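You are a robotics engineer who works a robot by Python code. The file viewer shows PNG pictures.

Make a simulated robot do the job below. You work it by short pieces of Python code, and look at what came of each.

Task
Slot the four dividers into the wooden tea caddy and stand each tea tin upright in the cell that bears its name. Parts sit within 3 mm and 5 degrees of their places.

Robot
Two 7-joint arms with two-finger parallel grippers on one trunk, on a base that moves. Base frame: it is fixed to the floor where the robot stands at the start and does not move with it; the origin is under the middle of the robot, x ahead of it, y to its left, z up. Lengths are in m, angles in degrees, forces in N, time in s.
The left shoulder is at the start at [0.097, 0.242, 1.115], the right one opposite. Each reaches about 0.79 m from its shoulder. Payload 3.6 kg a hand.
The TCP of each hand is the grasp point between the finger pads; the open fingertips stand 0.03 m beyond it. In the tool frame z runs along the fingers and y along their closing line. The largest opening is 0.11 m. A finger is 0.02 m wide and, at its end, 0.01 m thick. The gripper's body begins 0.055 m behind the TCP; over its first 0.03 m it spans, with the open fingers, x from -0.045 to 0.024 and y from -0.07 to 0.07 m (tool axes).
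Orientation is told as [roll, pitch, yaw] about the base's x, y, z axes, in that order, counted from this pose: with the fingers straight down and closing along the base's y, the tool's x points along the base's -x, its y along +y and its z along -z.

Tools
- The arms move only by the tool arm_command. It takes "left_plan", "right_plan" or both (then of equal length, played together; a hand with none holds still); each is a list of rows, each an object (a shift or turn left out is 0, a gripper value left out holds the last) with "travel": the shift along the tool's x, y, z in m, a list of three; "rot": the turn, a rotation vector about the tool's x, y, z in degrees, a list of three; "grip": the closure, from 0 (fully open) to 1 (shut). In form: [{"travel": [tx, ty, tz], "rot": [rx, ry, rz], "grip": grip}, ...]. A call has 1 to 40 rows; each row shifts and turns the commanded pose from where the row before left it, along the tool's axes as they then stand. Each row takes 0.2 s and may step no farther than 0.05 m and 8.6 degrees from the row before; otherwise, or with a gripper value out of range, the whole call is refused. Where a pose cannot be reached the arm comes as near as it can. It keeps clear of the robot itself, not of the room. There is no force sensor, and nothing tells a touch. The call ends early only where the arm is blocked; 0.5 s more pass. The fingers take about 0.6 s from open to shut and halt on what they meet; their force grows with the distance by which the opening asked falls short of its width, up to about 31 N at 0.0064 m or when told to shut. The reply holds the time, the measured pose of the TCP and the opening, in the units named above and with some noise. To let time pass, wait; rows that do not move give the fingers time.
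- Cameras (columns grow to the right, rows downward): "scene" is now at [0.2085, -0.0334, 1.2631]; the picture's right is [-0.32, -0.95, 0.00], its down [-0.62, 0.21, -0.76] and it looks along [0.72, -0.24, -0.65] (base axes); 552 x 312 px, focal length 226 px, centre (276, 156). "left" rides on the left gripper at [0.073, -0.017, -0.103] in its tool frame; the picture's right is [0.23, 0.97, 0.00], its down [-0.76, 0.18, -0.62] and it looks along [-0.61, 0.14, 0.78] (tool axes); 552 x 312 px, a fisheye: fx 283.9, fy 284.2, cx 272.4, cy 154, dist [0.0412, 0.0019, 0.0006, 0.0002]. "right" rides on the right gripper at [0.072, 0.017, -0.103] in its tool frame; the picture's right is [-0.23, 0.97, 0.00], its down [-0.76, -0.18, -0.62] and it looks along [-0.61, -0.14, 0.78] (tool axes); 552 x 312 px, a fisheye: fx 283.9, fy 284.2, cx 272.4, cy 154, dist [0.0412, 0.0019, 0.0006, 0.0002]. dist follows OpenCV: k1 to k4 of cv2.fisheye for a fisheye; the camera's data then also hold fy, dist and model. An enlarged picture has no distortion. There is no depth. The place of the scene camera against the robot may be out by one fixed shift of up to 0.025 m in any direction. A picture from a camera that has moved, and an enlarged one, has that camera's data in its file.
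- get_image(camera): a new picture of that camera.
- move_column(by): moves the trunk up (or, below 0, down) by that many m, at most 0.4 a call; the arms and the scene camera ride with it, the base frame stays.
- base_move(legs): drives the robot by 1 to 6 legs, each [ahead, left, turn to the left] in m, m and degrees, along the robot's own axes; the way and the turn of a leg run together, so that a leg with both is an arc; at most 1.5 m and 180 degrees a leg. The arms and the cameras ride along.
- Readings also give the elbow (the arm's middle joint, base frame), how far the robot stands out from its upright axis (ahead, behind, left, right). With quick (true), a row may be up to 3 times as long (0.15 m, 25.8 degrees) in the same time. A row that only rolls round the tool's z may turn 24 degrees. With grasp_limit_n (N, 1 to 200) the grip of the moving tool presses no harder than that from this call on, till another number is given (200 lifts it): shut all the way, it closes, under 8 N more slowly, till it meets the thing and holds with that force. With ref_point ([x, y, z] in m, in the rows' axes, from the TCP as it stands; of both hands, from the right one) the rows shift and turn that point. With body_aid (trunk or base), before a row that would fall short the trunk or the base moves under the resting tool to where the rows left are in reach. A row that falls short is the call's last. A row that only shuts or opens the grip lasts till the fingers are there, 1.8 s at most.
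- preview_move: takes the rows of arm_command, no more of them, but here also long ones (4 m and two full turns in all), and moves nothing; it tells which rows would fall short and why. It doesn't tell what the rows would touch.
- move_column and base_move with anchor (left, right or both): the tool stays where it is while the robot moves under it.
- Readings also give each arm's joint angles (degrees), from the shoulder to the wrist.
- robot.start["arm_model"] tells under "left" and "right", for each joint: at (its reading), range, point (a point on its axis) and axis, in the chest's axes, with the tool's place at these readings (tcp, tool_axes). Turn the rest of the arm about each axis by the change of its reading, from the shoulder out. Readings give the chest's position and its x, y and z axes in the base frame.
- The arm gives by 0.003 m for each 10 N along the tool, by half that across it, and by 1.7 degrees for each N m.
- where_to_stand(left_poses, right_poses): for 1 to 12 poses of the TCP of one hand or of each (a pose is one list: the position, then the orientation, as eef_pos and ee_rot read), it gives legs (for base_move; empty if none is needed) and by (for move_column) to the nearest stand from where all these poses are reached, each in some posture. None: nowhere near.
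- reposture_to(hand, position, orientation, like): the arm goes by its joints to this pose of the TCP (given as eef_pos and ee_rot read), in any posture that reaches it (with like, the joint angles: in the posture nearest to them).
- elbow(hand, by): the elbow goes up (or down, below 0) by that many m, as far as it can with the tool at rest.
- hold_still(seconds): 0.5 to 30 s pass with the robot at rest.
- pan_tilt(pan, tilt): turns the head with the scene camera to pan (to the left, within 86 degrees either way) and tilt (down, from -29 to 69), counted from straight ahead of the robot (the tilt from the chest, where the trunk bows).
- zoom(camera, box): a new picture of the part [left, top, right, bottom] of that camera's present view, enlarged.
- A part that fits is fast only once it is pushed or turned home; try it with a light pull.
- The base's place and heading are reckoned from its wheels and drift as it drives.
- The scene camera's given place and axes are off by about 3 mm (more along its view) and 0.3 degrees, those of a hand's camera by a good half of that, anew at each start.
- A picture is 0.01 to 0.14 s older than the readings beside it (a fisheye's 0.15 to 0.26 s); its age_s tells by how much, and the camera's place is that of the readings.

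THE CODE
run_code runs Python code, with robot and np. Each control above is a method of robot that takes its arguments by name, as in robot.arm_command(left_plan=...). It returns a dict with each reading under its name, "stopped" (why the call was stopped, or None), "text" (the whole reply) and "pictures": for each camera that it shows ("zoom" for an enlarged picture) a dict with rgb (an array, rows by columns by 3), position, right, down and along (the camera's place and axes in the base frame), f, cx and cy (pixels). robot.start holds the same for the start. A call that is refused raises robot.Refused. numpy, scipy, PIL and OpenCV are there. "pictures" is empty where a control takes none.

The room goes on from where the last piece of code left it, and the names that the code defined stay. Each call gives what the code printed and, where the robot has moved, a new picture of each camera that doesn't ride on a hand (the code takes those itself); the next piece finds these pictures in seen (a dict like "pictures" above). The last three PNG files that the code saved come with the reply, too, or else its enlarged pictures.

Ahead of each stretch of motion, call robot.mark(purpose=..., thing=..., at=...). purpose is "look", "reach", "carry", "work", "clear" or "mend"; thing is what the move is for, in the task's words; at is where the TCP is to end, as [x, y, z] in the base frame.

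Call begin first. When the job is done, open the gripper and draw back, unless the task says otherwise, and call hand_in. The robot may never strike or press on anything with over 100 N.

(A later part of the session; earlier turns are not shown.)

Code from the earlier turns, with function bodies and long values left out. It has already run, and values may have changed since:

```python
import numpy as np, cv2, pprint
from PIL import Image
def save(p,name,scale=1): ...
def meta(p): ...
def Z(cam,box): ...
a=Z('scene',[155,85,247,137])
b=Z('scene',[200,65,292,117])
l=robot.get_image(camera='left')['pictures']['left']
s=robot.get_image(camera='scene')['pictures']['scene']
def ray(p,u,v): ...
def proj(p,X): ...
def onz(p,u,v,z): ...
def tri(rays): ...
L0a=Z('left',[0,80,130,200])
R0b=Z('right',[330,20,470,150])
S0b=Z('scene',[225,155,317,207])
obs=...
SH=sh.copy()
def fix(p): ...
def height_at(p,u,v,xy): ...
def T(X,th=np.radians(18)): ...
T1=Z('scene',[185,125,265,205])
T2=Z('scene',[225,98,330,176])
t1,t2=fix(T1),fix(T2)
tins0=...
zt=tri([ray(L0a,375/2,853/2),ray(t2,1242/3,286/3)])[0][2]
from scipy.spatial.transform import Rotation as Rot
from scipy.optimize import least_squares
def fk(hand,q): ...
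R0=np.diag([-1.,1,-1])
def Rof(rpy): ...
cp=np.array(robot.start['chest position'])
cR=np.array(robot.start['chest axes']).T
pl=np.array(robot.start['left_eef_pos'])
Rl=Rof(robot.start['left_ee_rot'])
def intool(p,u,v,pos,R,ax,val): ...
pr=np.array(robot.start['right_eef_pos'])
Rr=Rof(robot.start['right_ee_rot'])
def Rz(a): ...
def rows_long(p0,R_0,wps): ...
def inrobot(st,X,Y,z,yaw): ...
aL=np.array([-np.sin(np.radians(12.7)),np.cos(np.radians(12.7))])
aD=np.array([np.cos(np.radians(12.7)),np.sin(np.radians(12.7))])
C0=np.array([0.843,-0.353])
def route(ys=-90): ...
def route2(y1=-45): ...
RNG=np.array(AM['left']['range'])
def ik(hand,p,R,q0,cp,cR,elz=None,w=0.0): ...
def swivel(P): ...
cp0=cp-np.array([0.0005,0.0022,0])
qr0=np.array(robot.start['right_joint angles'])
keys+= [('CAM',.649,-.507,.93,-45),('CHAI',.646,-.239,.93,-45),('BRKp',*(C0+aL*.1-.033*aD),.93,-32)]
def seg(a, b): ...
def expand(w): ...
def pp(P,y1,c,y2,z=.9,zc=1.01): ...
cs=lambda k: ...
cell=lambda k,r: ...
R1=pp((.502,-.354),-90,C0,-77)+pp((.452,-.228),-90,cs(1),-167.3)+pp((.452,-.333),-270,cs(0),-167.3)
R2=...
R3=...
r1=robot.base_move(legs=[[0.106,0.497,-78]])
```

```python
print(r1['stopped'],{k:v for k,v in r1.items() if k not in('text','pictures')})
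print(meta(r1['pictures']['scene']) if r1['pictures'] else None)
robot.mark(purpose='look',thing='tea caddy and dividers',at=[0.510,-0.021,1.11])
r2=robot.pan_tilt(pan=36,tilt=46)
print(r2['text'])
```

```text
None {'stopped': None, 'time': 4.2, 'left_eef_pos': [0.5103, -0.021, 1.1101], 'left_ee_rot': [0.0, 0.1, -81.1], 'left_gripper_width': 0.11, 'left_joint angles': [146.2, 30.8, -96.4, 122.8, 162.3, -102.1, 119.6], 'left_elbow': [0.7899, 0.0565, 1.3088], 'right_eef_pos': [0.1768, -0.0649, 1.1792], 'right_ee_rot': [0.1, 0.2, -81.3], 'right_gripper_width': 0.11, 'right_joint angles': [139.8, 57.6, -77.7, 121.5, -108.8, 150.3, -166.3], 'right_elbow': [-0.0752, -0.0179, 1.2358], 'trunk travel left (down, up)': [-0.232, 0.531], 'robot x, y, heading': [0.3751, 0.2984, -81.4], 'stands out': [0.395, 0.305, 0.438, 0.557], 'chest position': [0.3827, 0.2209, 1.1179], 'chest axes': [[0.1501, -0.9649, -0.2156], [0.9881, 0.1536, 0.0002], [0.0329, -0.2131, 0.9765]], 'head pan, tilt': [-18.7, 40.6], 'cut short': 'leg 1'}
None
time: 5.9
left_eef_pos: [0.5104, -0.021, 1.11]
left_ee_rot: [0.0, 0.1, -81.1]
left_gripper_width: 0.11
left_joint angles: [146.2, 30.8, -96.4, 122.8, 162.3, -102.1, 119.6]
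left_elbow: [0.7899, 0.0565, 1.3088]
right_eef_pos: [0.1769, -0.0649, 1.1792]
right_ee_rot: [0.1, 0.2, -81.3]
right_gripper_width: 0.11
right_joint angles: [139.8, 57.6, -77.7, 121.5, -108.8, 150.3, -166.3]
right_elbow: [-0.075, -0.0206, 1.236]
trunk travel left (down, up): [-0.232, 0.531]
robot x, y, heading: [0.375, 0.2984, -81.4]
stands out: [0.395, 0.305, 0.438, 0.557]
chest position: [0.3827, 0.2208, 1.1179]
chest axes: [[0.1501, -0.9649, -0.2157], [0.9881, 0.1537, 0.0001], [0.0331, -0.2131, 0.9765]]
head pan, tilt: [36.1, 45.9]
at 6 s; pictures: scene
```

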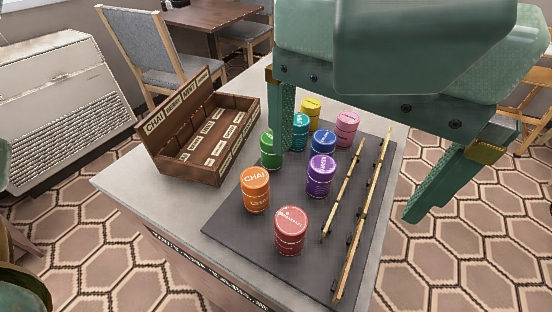

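```python
s1=robot.get_image(camera='scene')['pictures']['scene'];print(meta(s1))
l1=robot.get_image(camera='left')['pictures']['left'];print(meta(l1))
S1a=Z('scene',[135,135,227,187]);S1b=Z('scene',[175,85,267,137]);S1c=Z('scene',[135,110,227,162]);S1d=Z('scene',[175,115,267,167]);S1e=Z('scene',[155,60,247,112])
save(l1,'l.png',2);save(S1a,'a.png',2);save(S1b,'b.png',2)
```

```text
{'position': array([0.4573, 0.1195, 1.2538]), 'right': array([-0.7084, -0.7058, -0.0004]), 'down': array([-0.507 ,  0.5092, -0.6954]), 'along': array([ 0.491 , -0.4925, -0.7186]), 'f': 225.8, 'cx': 276.0, 'cy': 156.0, 'age_s': 0.118}
{'position': array([0.4852, 0.0493, 1.2118]), 'right': array([ 0.9267,  0.3758, -0.    ]), 'down': array([ 0.294 , -0.7253,  0.6225]), 'along': array([ 0.234 , -0.5769, -0.7826]), 'f': 283.9, 'cx': 272.4, 'cy': 154.0, 'fy': 284.2, 'dist': array([0.0412, 0.0019, 0.0006, 0.0002]), 'model': 'fisheye', 'age_s': 0.186}
at 6 s; pictures: l.png, a.png, b.png
```

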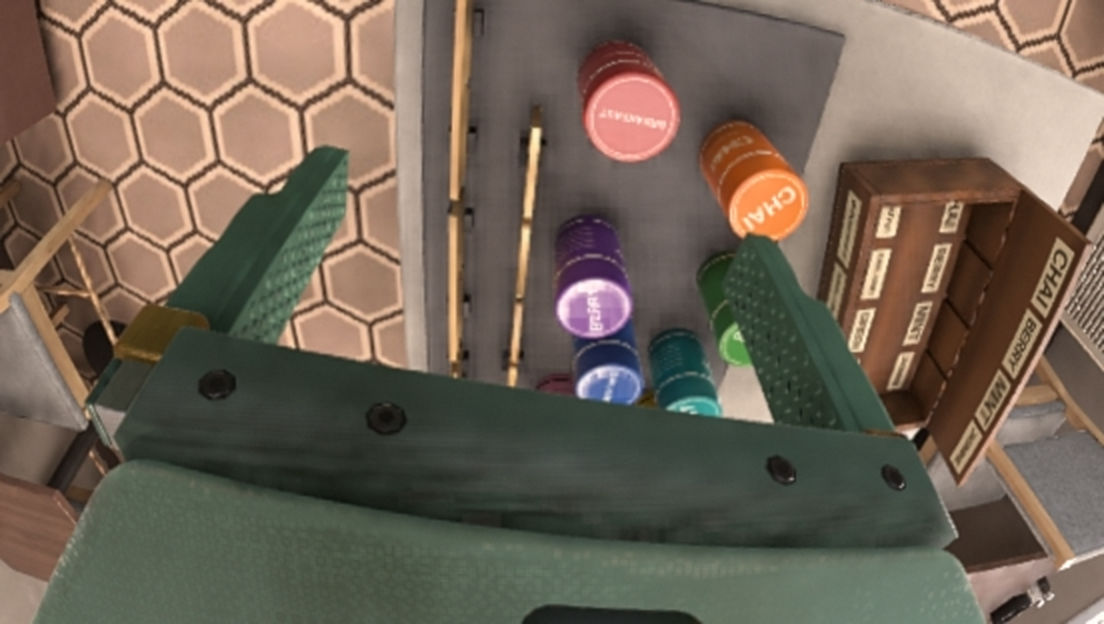

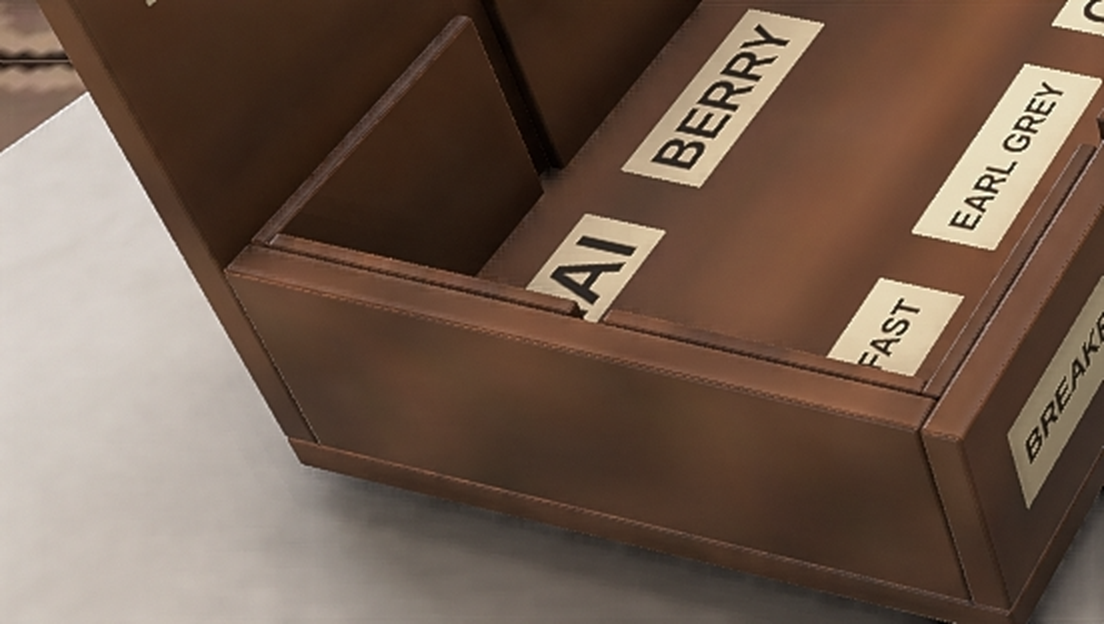

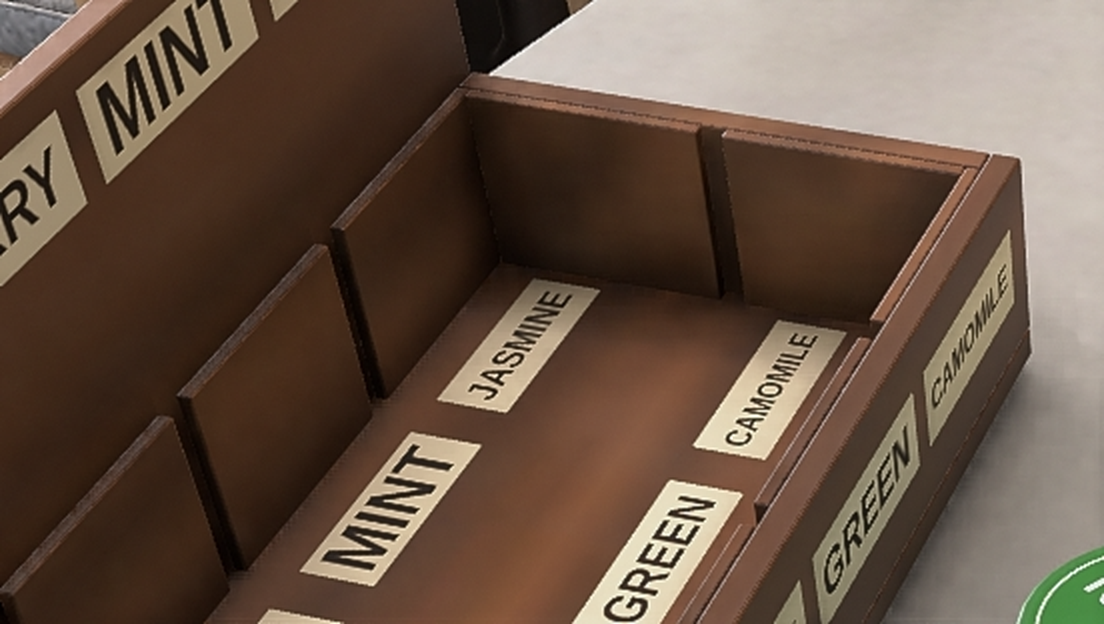

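```python
L1a=Z('left',[410,70,550,215]);L1b=Z('left',[205,0,345,110]);L1c=Z('left',[205,90,345,210])
save(L1a,'a.png',2);save(L1b,'b.png',2);save(L1c,'c.png',2)
for z in (L1a,L1b,L1c): print(z['f'],z['cx'],z['cy'],z['rgb'].shape)
```

```text
608.6 -317.3 313.4 (552, 552, 3)
1002.1 265.3 657.6 (552, 552, 3)
1082.8 265.4 292.0 (552, 552, 3)
at 6 s; pictures: a.png, b.png, c.png
```

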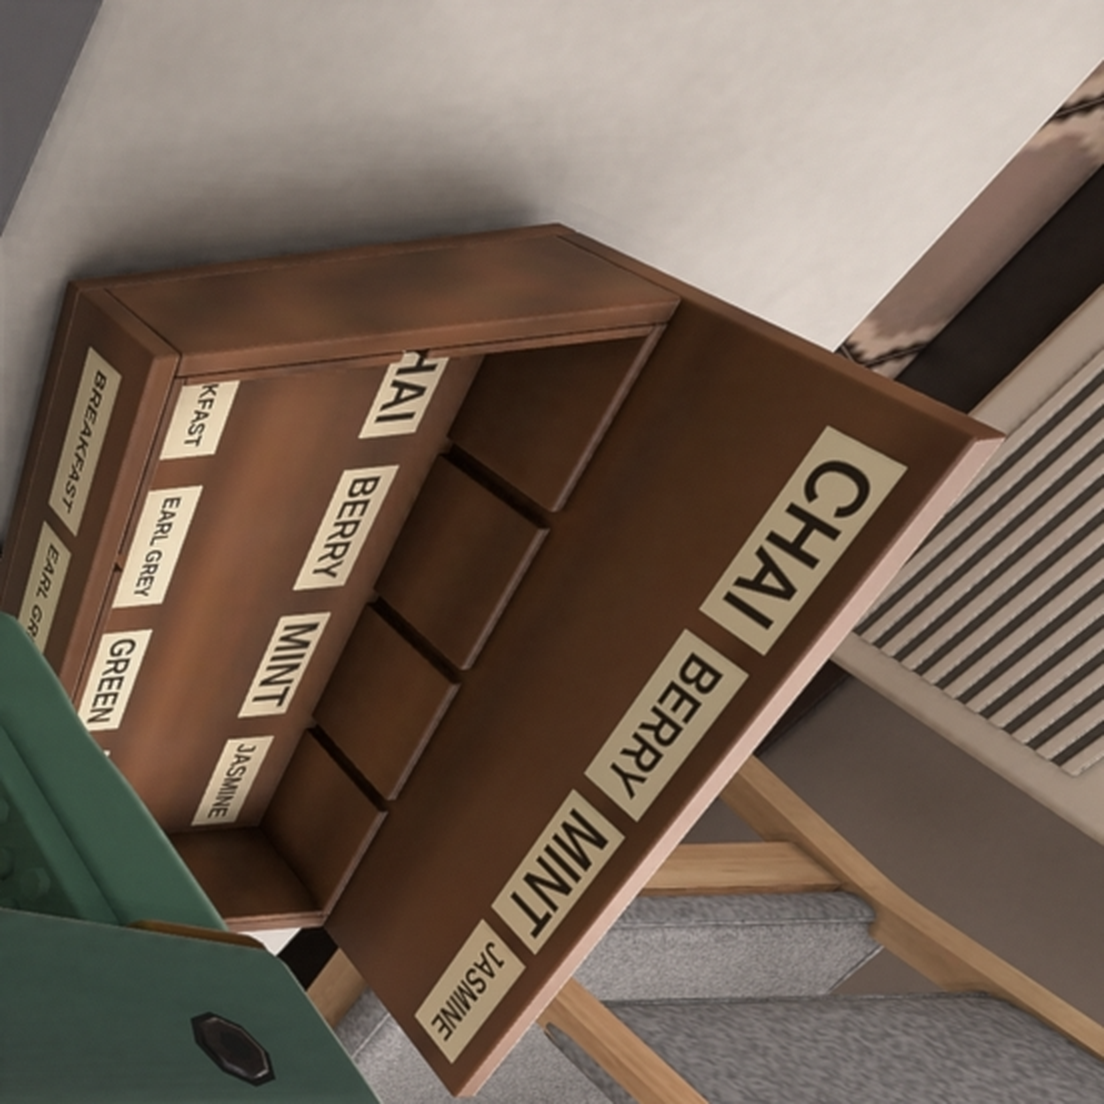

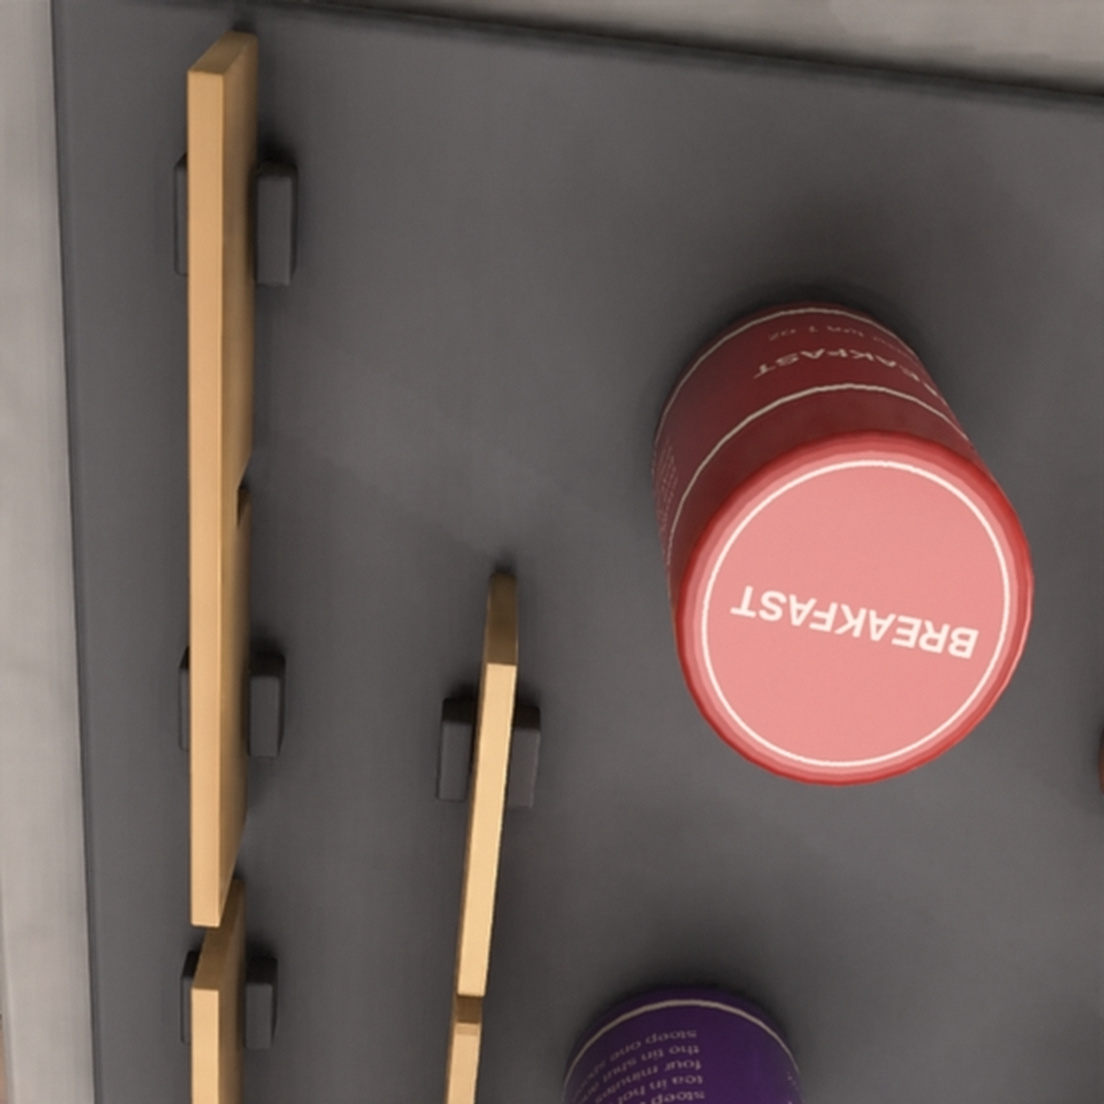

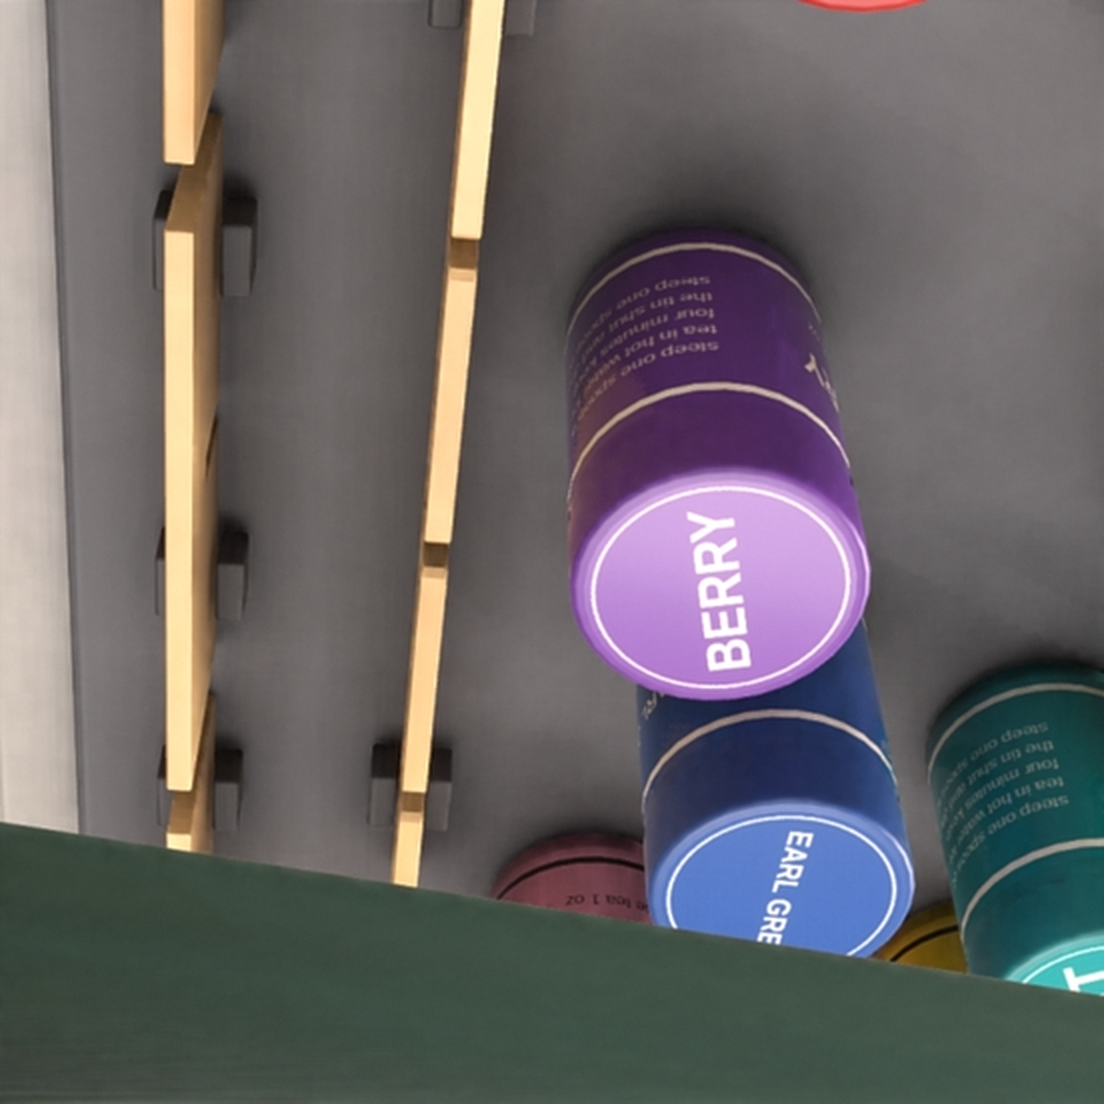

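```python
S1f=Z('scene',[295,185,397,250]);S1g=Z('scene',[300,120,410,185]);S1h=Z('scene',[230,155,345,260]);S1i=Z('scene',[250,92,370,175]);S1j=Z('scene',[295,245,397,310])
save(S1f,'a.png',2);save(S1g,'b.png',2);save(S1h,'c.png',2)
```

```text
at 6 s; pictures: a.png, b.png, c.png
```

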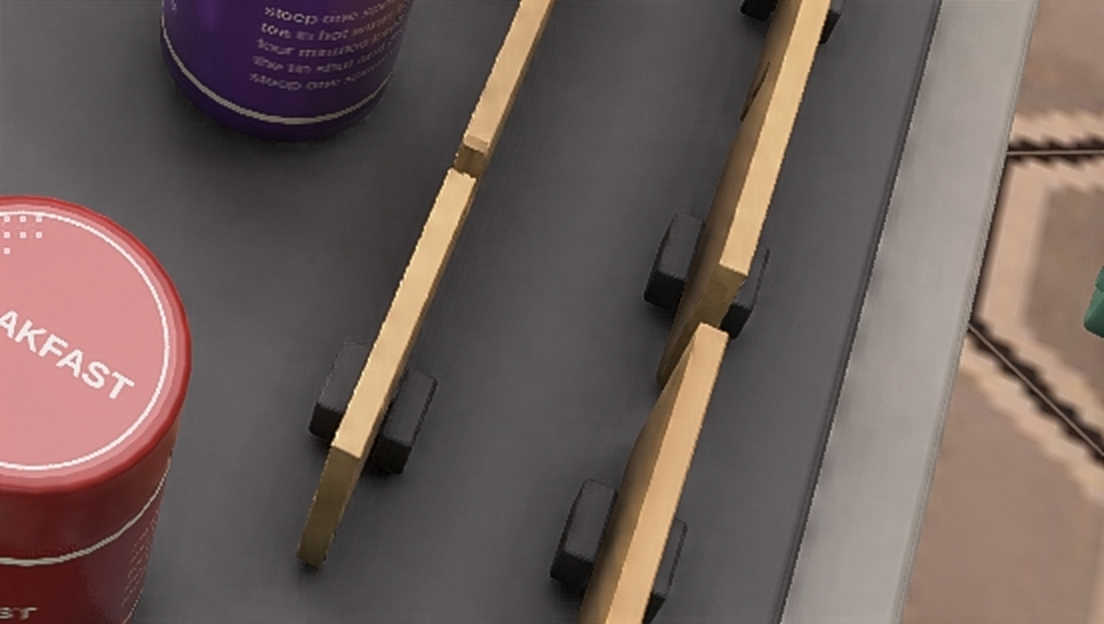

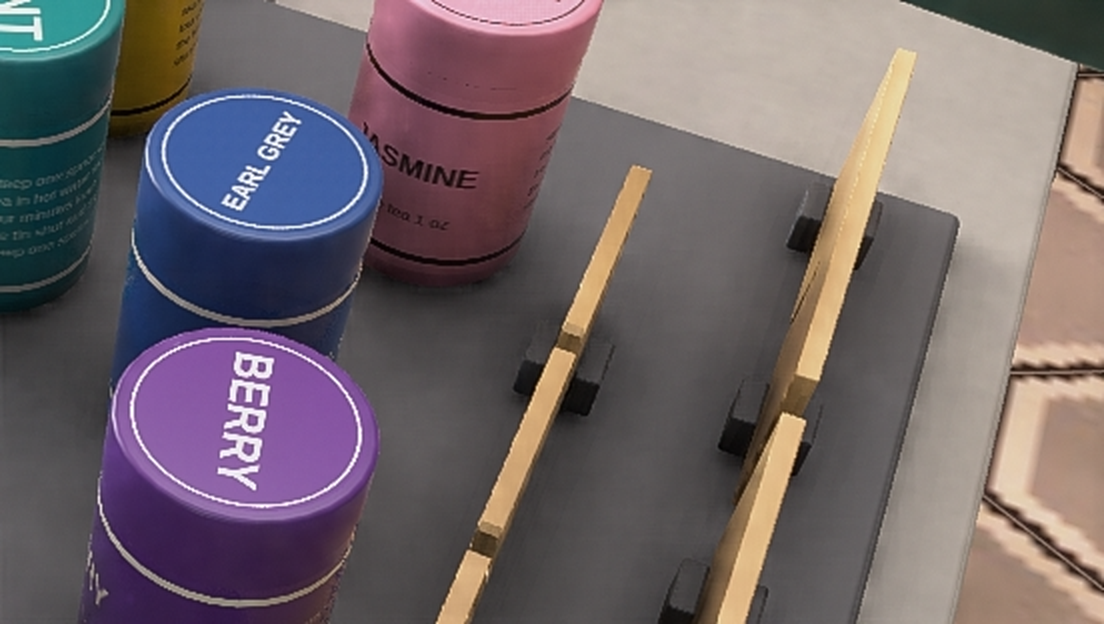

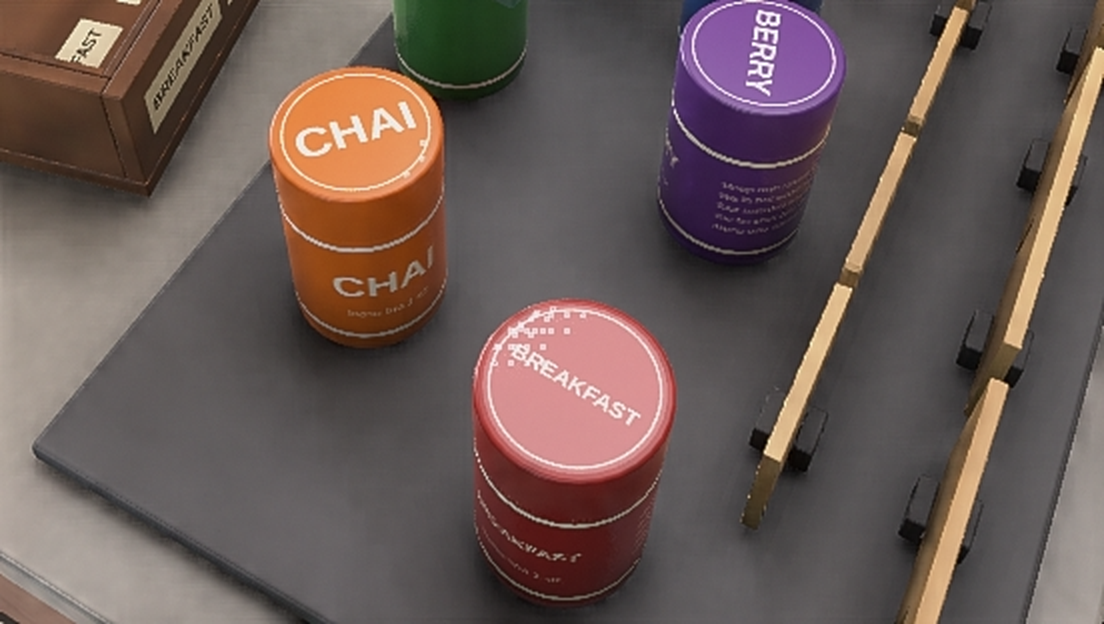

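```python
F1=Z('left',[100,65,200,175]);F2=Z('left',[345,108,455,222])
save(F1,'a.png',2);save(F2,'b.png',2)
```

```text
at 6 s; pictures: a.png, b.png
```

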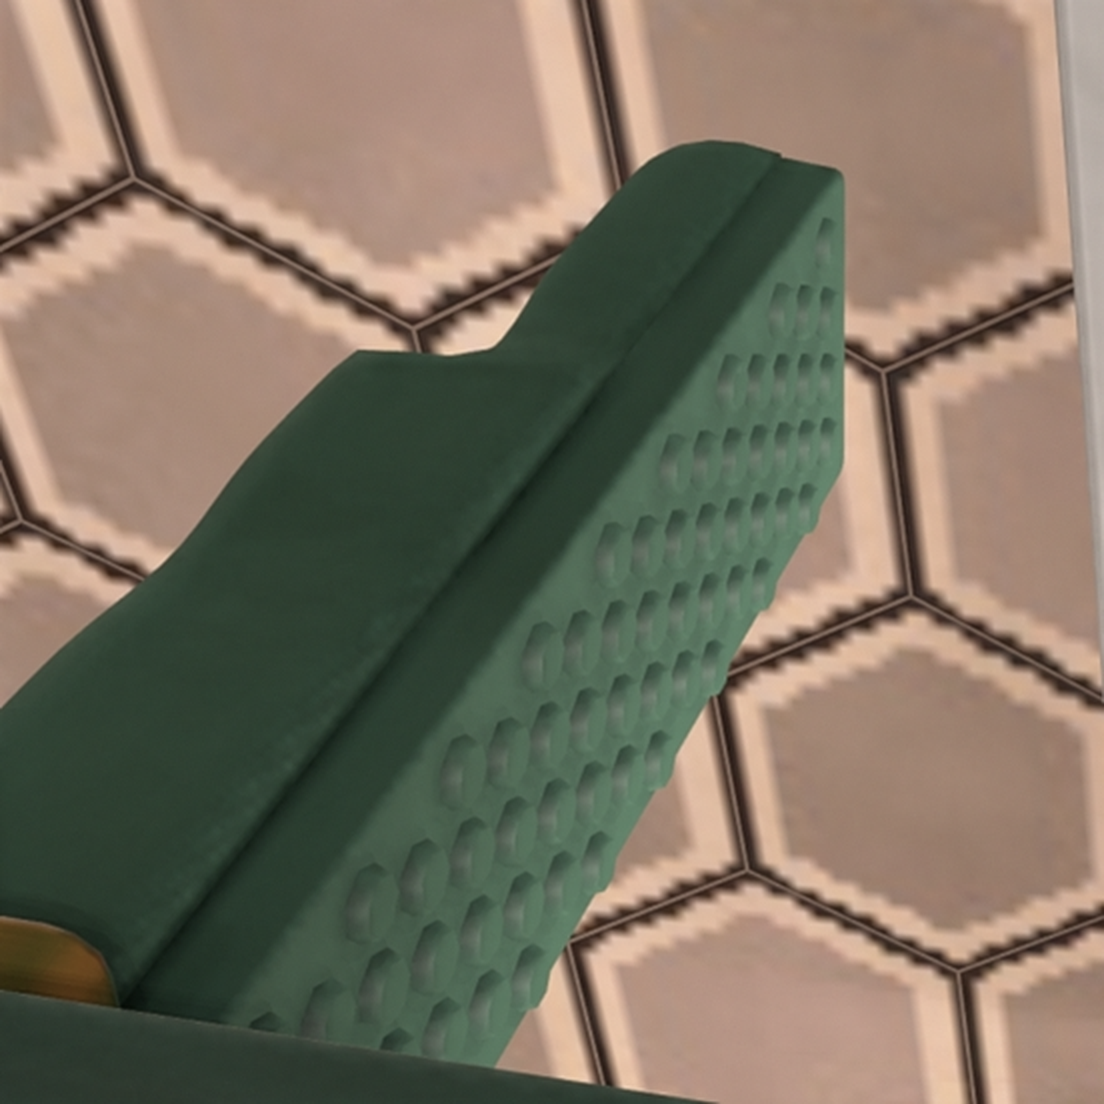

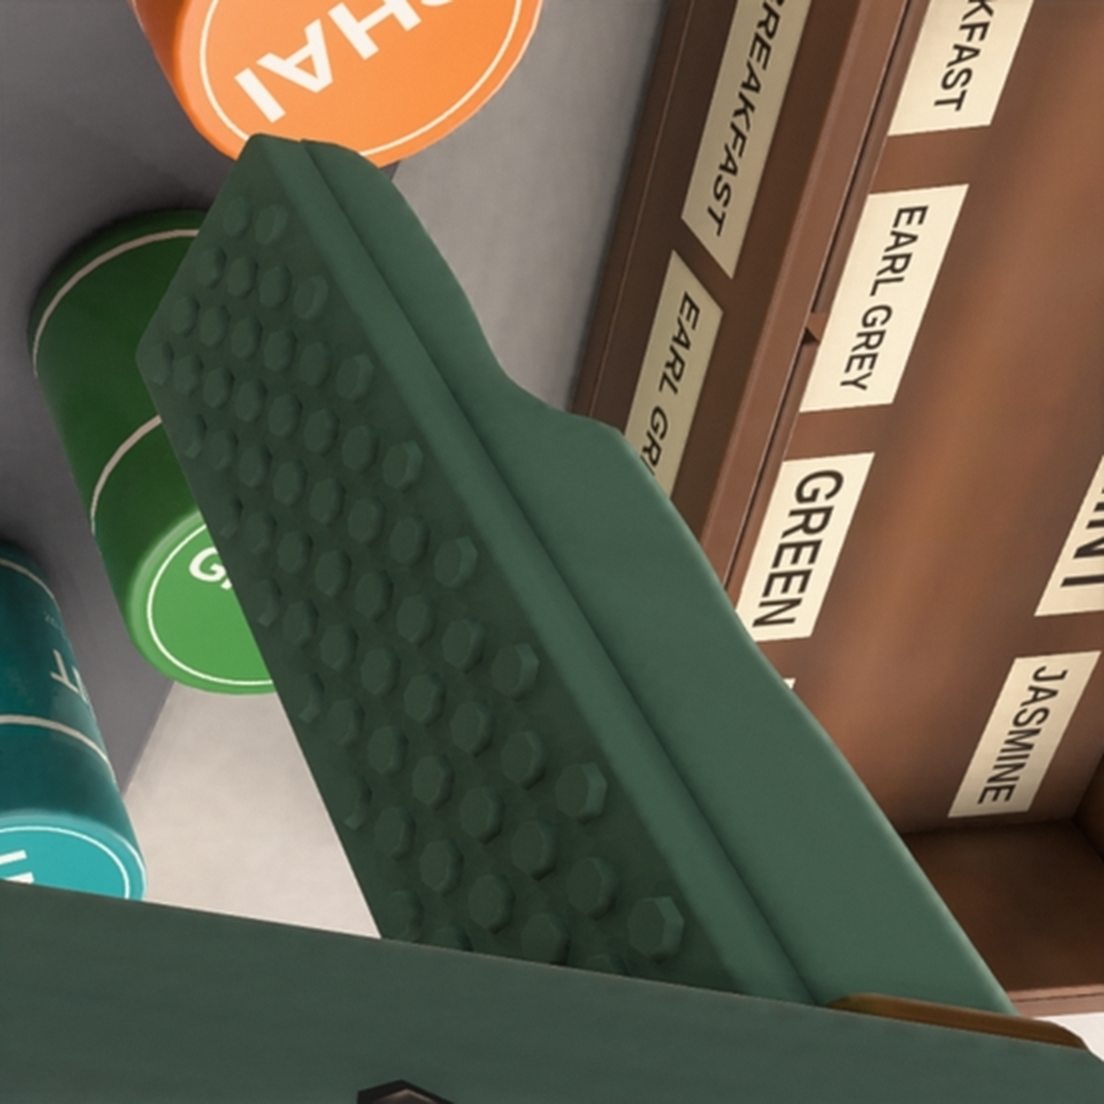

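```python
def camR(p):
    M=np.array([p['right'],p['down'],p['along']],float).T
    U,_,Vt=np.linalg.svd(M);return U@Vt
def corr(p,e,base=None):
    """e: 3 translation (camera frame, m), 3 rotation (camera frame, deg); base: dx,dy,dyaw"""
    R=camR(p);t=np.array(p['position'],float)+R@e[:3];R=R@Rot.from_rotvec(np.radians(e[3:6])).as_matrix()
    if base is not None:
        B=Rz(base[2]);t=B@t+np.array([base[0],base[1],0]);R=B@R
    q=dict(p);q.update(position=t,right=R[:,0],down=R[:,1],along=R[:,2]);return q
# nominal left mount in the tool frame
yawc=13.12;pit=38.5
al=Rz(yawc)@np.array([np.sin(np.radians(pit)),0,-np.cos(np.radians(pit))]);ri=Rz(yawc)@np.array([0,1.,0]);dn=np.cross(al,ri)
RM=R0.T@np.array([ri,dn,al]).T; tM=np.array([0.0725,-0.0145,-0.102])
def toolpose(p):
    R=camR(p)@RM.T;return np.array(p['position'])-R@tM,R
def rpy(R): return Rot.from_matrix(R@R0.T).as_euler('xyz',degrees=True)
print(toolpose(l)[0],rpy(toolpose(l)[1]),toolpose(l1)[0],rpy(toolpose(l1)[1]))
OB=[] # (pic,group,name,u,v)
def add(p,g,d,sc=2):
    for n,(u,v) in d.items(): OB.append((p,g,n,u/sc,v/sc))
# floor label corner names: ('F',k,row,sa,sd); lid: ('D',k,sa,sz)
def lab(k,r,pts):
    return {('F',k,r,sa,sd):uv for (sa,sd),uv in zip([(-1,1),(-1,-1),(1,-1),(1,1)],pts) if uv}
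def lid(k,pts):
    return {('D',k,sa,sz):uv for (sa,sz),uv in zip([(1,-1),(1,1),(-1,1),(-1,-1)],pts) if uv}
add(S1a,'S1',{**lab(.5,1,[(749,9),(825,23),(700,188),(621,170)]),**lab(1.5,1,[(585,213),(666,230),None,None]),**lab(.5,-1,[(1025,64),(1103,78),(995,250),(912,234)]),**lab(1.5,-1,[(880,278),(964,296),None,None])})
add(S1b,'S1',{**lab(-1.5,1,[(533,279),(600,289),(507,413),(437,400)]),**lab(-.5,1,[(411,432),(482,445),(375,586),(301,571)]),**lab(-1.5,-1,[(779,320),(847,331),(766,460),(693,447)]),**lab(-.5,-1,[(669,480),(743,492),None,None]),**lid(-.5,[(108,184),(76,90),None,(259,37)]),**lid(.5,[None,None,(56,111),(88,202)])})
add(L1a,'L1',{**lab(1.5,1,[(417,432),(359,438),None,None]),**lab(.5,1,[(345,586),(293,590),(342,470),(399,465)]),**lab(-.5,1,[(285,714),(238,717),(279,616),(331,612)]),**lab(-1.5,1,[(235,823),(191,826),(228,739),(274,737)]),**lab(1.5,-1,[(215,454),(159,460),None,None]),**lab(.5,-1,[(163,603),(112,608),(147,491),(201,486)]),**lab(-.5,-1,[(118,728),None,(102,633),(151,629)]),
 **lid(1.5,[(829,427),(908,467),(763,655),(699,609)]),**lid(.5,[(686,629),(748,676),(636,821),(584,773)]),**lid(-.5,[(573,790),(625,837),(534,954),(490,906)]),**lid(-1.5,[(482,919),(525,967),(451,1063),(414,1016)])})
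add(a,'S0',{**lid(1.5,[(113,162),(86,83),(313,6),(328,82)]),**lab(.5,1,[(643,345),(678,365),(521,440),(485,417)]),**lab(-.5,1,[(820,261),(856,279),(712,347),(676,327)]),**lab(-1.5,1,[(982,183),(1018,200),(887,263),(852,244)]),**lab(1.5,1,[(447,437),(481,460),None,None])})
add(b,'S0',{**lid(-.5,[(28,232),(12,156),(189,98),(201,167)]),**lid(-1.5,[(221,160),(209,90),(370,34),(378,102)])})
for k,o in obs.items():
    for (p,u,v),g in zip(o,['L0','R0','S0']): add(p,g,{k:(u,v)})
add(S0b,'S0',{'Ar':(477,431.5),'Ll':(67.5,398)});add(R0b,'R0',{'Ar':(268.5,791.5)})
add(L1b,'L1',{'Al':(206,73),'Ar':(205.5,925),'Bl':(205,989),'Ll':(501,664)})
add(L1c,'L1',{'Br':(180,790)})
add(S1f,'S1',{'Ll':(347.5,452),'Ar':(713.5,329),'Bl':(733,270)})
add(S1g,'S1',{'Lr':(641,168),'Br':(793.5,416),'Cl':(806.5,377),'Cr':(906,50)})
for k,(p,u,v) in tins0.items(): add(T1 if p is t1 else T2,'S0',{k:(u,v)},3)
add(L0a,'L0',{'JASMINE':(375,853)})
add(L1b,'L1',{'BREAKFAST':(855,613)});add(L1c,'L1',{'BERRY':(721,587)})
add(S1h,'S1',{'CHAI':(355,132),'BREAKFAST':(575,387),'BERRY':(763,55)});add(S1g,'S1',{'EARL GREY':(265,161)})
FING=[(F1,843,171,(1,-1)),(F1,844,468,(-1,-1)),(F2,254,133,(1,1)),(F2,135,355,(-1,1))]
FLINE=[(F1,495,1066,(-1,-1)),(F2,383,938,(-1,1))]
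names=sorted({o[2] for o in OB if isinstance(o[2],str)})
init={'Al':[.473,.005],'Ar':[.5156,-.12],'Bl':[.519,-.133],'Br':[.56,-.259],'Cl':[.565,-.272],'Cr':[.606,-.399],'Ll':[.546,-.055],'Lr':[.628,-.307]}
for k,(p,u,v) in tins0.items(): init[k]=onz(p,u/3,v/3,zt)[:2]
par={'eL':np.zeros(6),'eR':np.zeros(6),'eS0':np.r_[camR(s).T@SH,0,0,0],'eS1':np.zeros(6),'b0':np.zeros(3),'cad':np.array([.91,-.075,30.7]),
 'dim':np.array([.0668,.842,.048,-.048,.026,.008,.0675,.95,.029,.01]),'zz':np.array([.8845,.922]),'fing':np.array([.0098,.0292])}
for n in names: par[n]=np.array(init[n],float)
def pack(par): return np.concatenate([par[k] for k in par])
def unpack(x,par):
    o={};i=0
    for k in par: o[k]=x[i:i+len(par[k])];i+=len(par[k])
    return o
def cadw(c,aa,d,z):
    v=Rz(c[2])@np.array([d,aa,0.]);return np.array([c[0]+v[0],c[1]+v[1],z])
def P3(n,q):
    if isinstance(n,str): return np.r_[q[n],q['zz'][0 if len(n)==2 else 1]]
    D=q['dim']
    if n[0]=='F': return cadw(q['cad'],n[1]*D[0]+n[3]*D[4],(D[2] if n[2]>0 else D[3])+n[4]*D[5],D[1])
    return cadw(q['cad'],n[1]*D[0]+n[2]*D[8],D[6],D[7]+n[3]*D[9])
def camof(p,g,q):
    e={'L':q['eL'],'R':q['eR']}.get(g[0]) if g[0]!='S' else q['e'+g]
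    return corr(p,e,q['b0'] if g[1]=='0' else None)
def resid(x,det=False):
    q=unpack(x,par);r=[];cache={}
    for p,g,n,u,v in OB:
        if id(p) not in cache: cache[id(p)]=camof(p,g,q)
        r+=list((proj(cache[id(p)],P3(n,q))-[u,v])/(0.6 if not isinstance(n,str) or len(n)==2 else 1.2))
    tp,tR=toolpose(F1)
    for p,u,v,(sx,sy) in FING: r+=list((proj(corr(p,q['eL']),tp+tR@[sx*q['fing'][0],sy*.0554,q['fing'][1]])-[u/2,v/2])/2.0)
    for p,u,v,(sx,sy) in FLINE:
        A_,B_=proj(corr(p,q['eL']),[tp+tR@[sx*q['fing'][0],sy*.0554,z] for z in(.029,-.02)]);d=(B_-A_)/np.linalg.norm(B_-A_);w=np.array([u/2,v/2])-A_
        r.append((d[0]*w[1]-d[1]*w[0])/2.0)
    if det: return np.array(r)
    for k in('eL','eR'): r+=list(q[k][:3]/.0017)+list(q[k][3:]/.17)
    for k in('eS0','eS1'): r+=list(q[k][:3]/.025)+list(q[k][3:]/.3)
    r+=list((q['eS0'][3:]-q['eS1'][3:])/.1)
    r+=list(q['b0']/[.02,.02,2])+[(q['fing'][0]-.01)/.0005,(q['fing'][1]-.0295)/.0007,(q['dim'][2]+q['dim'][3])/.0002]
    return np.array(r)
sol=least_squares(resid,pack(par),x_scale='jac',loss='soft_l1');Q=unpack(sol.x,par)
sd=unpack(np.sqrt(np.diag(np.linalg.inv(sol.jac.T@sol.jac))),par)
for k in Q: print(k,Q[k],'+-',sd[k])
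r=resid(sol.x,True);print('rms',r.std(),r[-10:])
for i,o in enumerate(OB):
    if np.abs(r[2*i:2*i+2]).max()>2.2: print(o[1:],r[2*i:2*i+2])
print('S1 shift',camR(s1)@Q['eS1'][:3],'S0',camR(s)@Q['eS0'][:3], 'Lcam in tool',tM+RM@Q['eL'][:3])
```

```text
[0.3375 0.0892 1.1095] [-0.0157  0.0046  0.0086] [ 0.5108 -0.0201  1.1098] [  0.0032   0.0003 -81.048 ]
eL [-0.0037 -0.0004 -0.0032 -0.0214 -0.0302  0.1128] +- [0.0002 0.0005 0.0006 0.0675 0.0686 0.0751]
eR [-0.0001 -0.0006 -0.0004  0.1492  0.0407  0.0575] +- [0.0017 0.0014 0.0009 0.1564 0.1436 0.0967]
eS0 [ 0.0092  0.0072  0.0202  0.03    0.0813 -0.1733] +- [0.0011 0.0009 0.0007 0.0582 0.0992 0.0886]
eS1 [ 0.0053  0.0049  0.0218  0.0255  0.0463 -0.1939] +- [0.0006 0.0008 0.0007 0.07   0.0892 0.0813]
b0 [-0.0142  0.011  -1.8185] +- [0.0017 0.0008 0.0593]
cad [ 0.8874 -0.0901 29.2661] +- [0.0031 0.0012 0.1153]
dim [ 0.0651  0.8497  0.0325 -0.0325  0.0261  0.009   0.0556  0.9566  0.0291  0.0099] +- [0.0005 0.0029 0.0003 0.0003 0.0002 0.0001 0.0005 0.0021 0.0002 0.0001]
zz [0.892  0.9286] +- [0.0024 0.0023]
fing [0.0096 0.0296] +- [0.0001 0.0007]
Al [ 0.454  -0.0018] +- [0.0003 0.0005]
Ar [ 0.4903 -0.1268] +- [0.0003 0.0013]
BERRY [ 0.5961 -0.1494] +- [0.001  0.0015]
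BREAKFAST [ 0.5613 -0.0251] +- [0.0007 0.0007]
Bl [ 0.494  -0.1394] +- [0.0003 0.0014]
Br [ 0.5303 -0.2645] +- [0.0006 0.0022]
CAMOMILE [ 0.7395 -0.293 ] +- [0.0028 0.0027]
CHAI [ 0.6615 -0.0404] +- [0.0016 0.0009]
Cl [ 0.534 -0.277] +- [0.0006 0.0023]
Cr [ 0.5703 -0.4021] +- [0.001  0.0032]
EARL GREY [ 0.6387 -0.2135] +- [0.0014 0.002 ]
GREEN [ 0.7148 -0.1348] +- [0.0025 0.0016]
JASMINE [ 0.6408 -0.3083] +- [0.0018 0.0027]
Ll [ 0.5218 -0.0635] +- [0.0004 0.0008]
Lr [ 0.5947 -0.3136] +- [0.001  0.0026]
MINT [ 0.715  -0.2205] +- [0.0025 0.0022]
rms 0.7539733251877754 [ 0.3817 -0.2345 -0.2038  0.0432  0.0346  0.0562  0.0438  0.3114 -0.2916 -0.0465]
('S0', ('D', 1.5, -1, 1), 156.5, 3.0) [-4.7992 -0.2378]
('S0', ('F', 0.5, 1, -1, 1), 321.5, 172.5) [-3.0642 -0.9727]
('S0', ('F', -0.5, 1, -1, 1), 410.0, 130.5) [-2.2029 -0.8618]
('S0', ('F', -0.5, 1, 1, -1), 356.0, 173.5) [2.7196 0.1289]
('S0', ('F', -1.5, 1, 1, -1), 443.5, 131.5) [2.5296 0.001 ]
('S0', ('F', 1.5, 1, -1, 1), 223.5, 218.5) [-3.3244 -0.5748]
('S0', ('D', -0.5, 1, 1), 6.0, 78.0) [-0.0292  2.9595]
S1 shift [ 0.0045 -0.0119 -0.019 ] S0 [ 0.0071 -0.0122 -0.0186] Lcam in tool [ 0.0739 -0.0186 -0.1042]
at 6 s; pictures: none, as the robot has not moved
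```

```python
def crop(p,box,sc=6,name='a.png',gamma=0.7,grid=10,pts=None,lines=None):
    x0,y0,x1,y1=box
    im=(255*(p['rgb'][y0:y1,x0:x1]/255.)**gamma).astype(np.uint8)
    im=cv2.resize(im,None,fx=sc,fy=sc,interpolation=cv2.INTER_CUBIC)
    if grid:
        for x in range((x0//grid+1)*grid,x1,grid):
            cv2.line(im,((x-x0)*sc,0),((x-x0)*sc,8),(255,255,0),1)
            if x%(2*grid)==0: cv2.putText(im,str(x),((x-x0)*sc-12,22),0,0.4,(255,255,0),1)
        for y in range((y0//grid+1)*grid,y1,grid):
            cv2.line(im,(0,(y-y0)*sc),(8,(y-y0)*sc),(255,255,0),1)
            if y%(2*grid)==0: cv2.putText(im,str(y),(10,(y-y0)*sc+4),0,0.4,(255,255,0),1)
    f=lambda w:(int(((w[0]-x0)*sc-.5)*16),int(((w[1]-y0)*sc-.5)*16))
    for ln in (lines or []):
        if np.abs(ln[:2]).max()<5000: cv2.line(im,f(ln[0]),f(ln[1]),ln[2] if len(ln)>2 else (0,255,255),1,cv2.LINE_AA,4)
    for w in (pts if pts is not None else []): cv2.circle(im,f(w),32,(255,0,0),-1,cv2.LINE_AA,4)
    if name: Image.fromarray(im).save(name)
    return im
def tocad(X,c): 
    v=Rz(-c[2])@(np.array(X)-[c[0],c[1],0]);return np.array([v[1],v[0],v[2]])
cS=lambda p:camof(p,'S1',Q);cL=lambda p:camof(p,'L1',Q)
for nm,u1,u2 in [('k-1 far',(343,229),(382,812)),('k-1 near',(329,249),(391,799)),('k0 far',(191,398),(452,685)),('k0 near',(173,421),(463,668))]:
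    X,e=tri([ray(cS(S1b),u1[0]/2,u1[1]/2),ray(cL(L1a),u2[0]/2,u2[1]/2)]);print(nm,tocad(X,Q['cad']),e)
for zr in (0.894,0.897):
  for nm,p,uv in [('far slot b',S1b,(700,128)),('far slot f',S1b,(724,134)),('near slot b',S1a,(577,304)),('near slot f',S1a,(607,311)),('front k-1 far',S1b,(871,320)),('front k-1 near',S1b,(858,337)),('front k0 far',S1b,(755,504)),('back k0',S1b,(191,398)),('back k1 near',S1a,(470,19)),('corner FL',S1a,(923,381)),('corner BL',S1a,(281,234)),('corner BR',S1b,(467,97)),('corner FR',S1b,(962,175))]:
    print(zr,nm,tocad(onz(cS(p),uv[0]/2,uv[1]/2,zr),Q['cad']))
crop(S1b,(140,20,420,200),5,'a.png');crop(S1a,(220,100,500,240),5,'b.png');crop(S1b,(330,60,540,300),5,'c.png')
```

```text
k-1 far [-0.0601  0.0465  0.9029] [np.float64(0.0001813356699516866), np.float64(0.0001813356699516212)]
k-1 near [-0.0483  0.0427  0.9065] [np.float64(0.0006128060342585042), np.float64(0.0006128060342586569)]
k0 far [-0.0025  0.0517  0.8973] [np.float64(0.00015611922478269696), np.float64(0.00015611922478300073)]
k0 near [0.009  0.0481 0.9008] [np.float64(0.00041293252413711486), np.float64(0.0004129325241370231)]
0.894 far slot b [-0.1333 -0.0052  0.894 ]
0.894 far slot f [-0.1324 -0.0117  0.894 ]
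0.894 near slot b [ 0.1269 -0.0052  0.894 ]
0.894 near slot f [ 0.127  -0.0111  0.894 ]
0.894 front k-1 far [-0.0713 -0.0717  0.894 ]
0.894 front k-1 near [-0.0646 -0.0712  0.894 ]
0.894 front k0 far [-0.0056 -0.0719  0.894 ]
0.894 back k0 [-0.0061  0.0547  0.894 ]
0.894 back k1 near [0.0668 0.0549 0.894 ]
0.894 corner FL [ 0.1267 -0.0704  0.894 ]
0.894 corner BL [0.1262 0.054  0.894 ]
0.894 corner BR [-0.1309  0.0539  0.894 ]
0.894 corner FR [-0.1311 -0.0714  0.894 ]
0.897 far slot b [-0.1288 -0.0076  0.897 ]
0.897 far slot f [-0.1279 -0.014   0.897 ]
0.897 near slot b [ 0.1291 -0.0076  0.897 ]
0.897 near slot f [ 0.1292 -0.0134  0.897 ]
0.897 front k-1 far [-0.0673 -0.0735  0.897 ]
0.897 front k-1 near [-0.0607 -0.073   0.897 ]
0.897 front k0 far [-0.0022 -0.0736  0.897 ]
0.897 back k0 [-0.0027  0.0518  0.897 ]
0.897 back k1 near [0.0696 0.052  0.897 ]
0.897 corner FL [ 0.1289 -0.0722  0.897 ]
0.897 corner BL [0.1285 0.0511 0.897 ]
0.897 corner BR [-0.1264  0.051   0.897 ]
0.897 corner FR [-0.1266 -0.0732  0.897 ]
at 6 s; pictures: a.png, b.png, c.png
```

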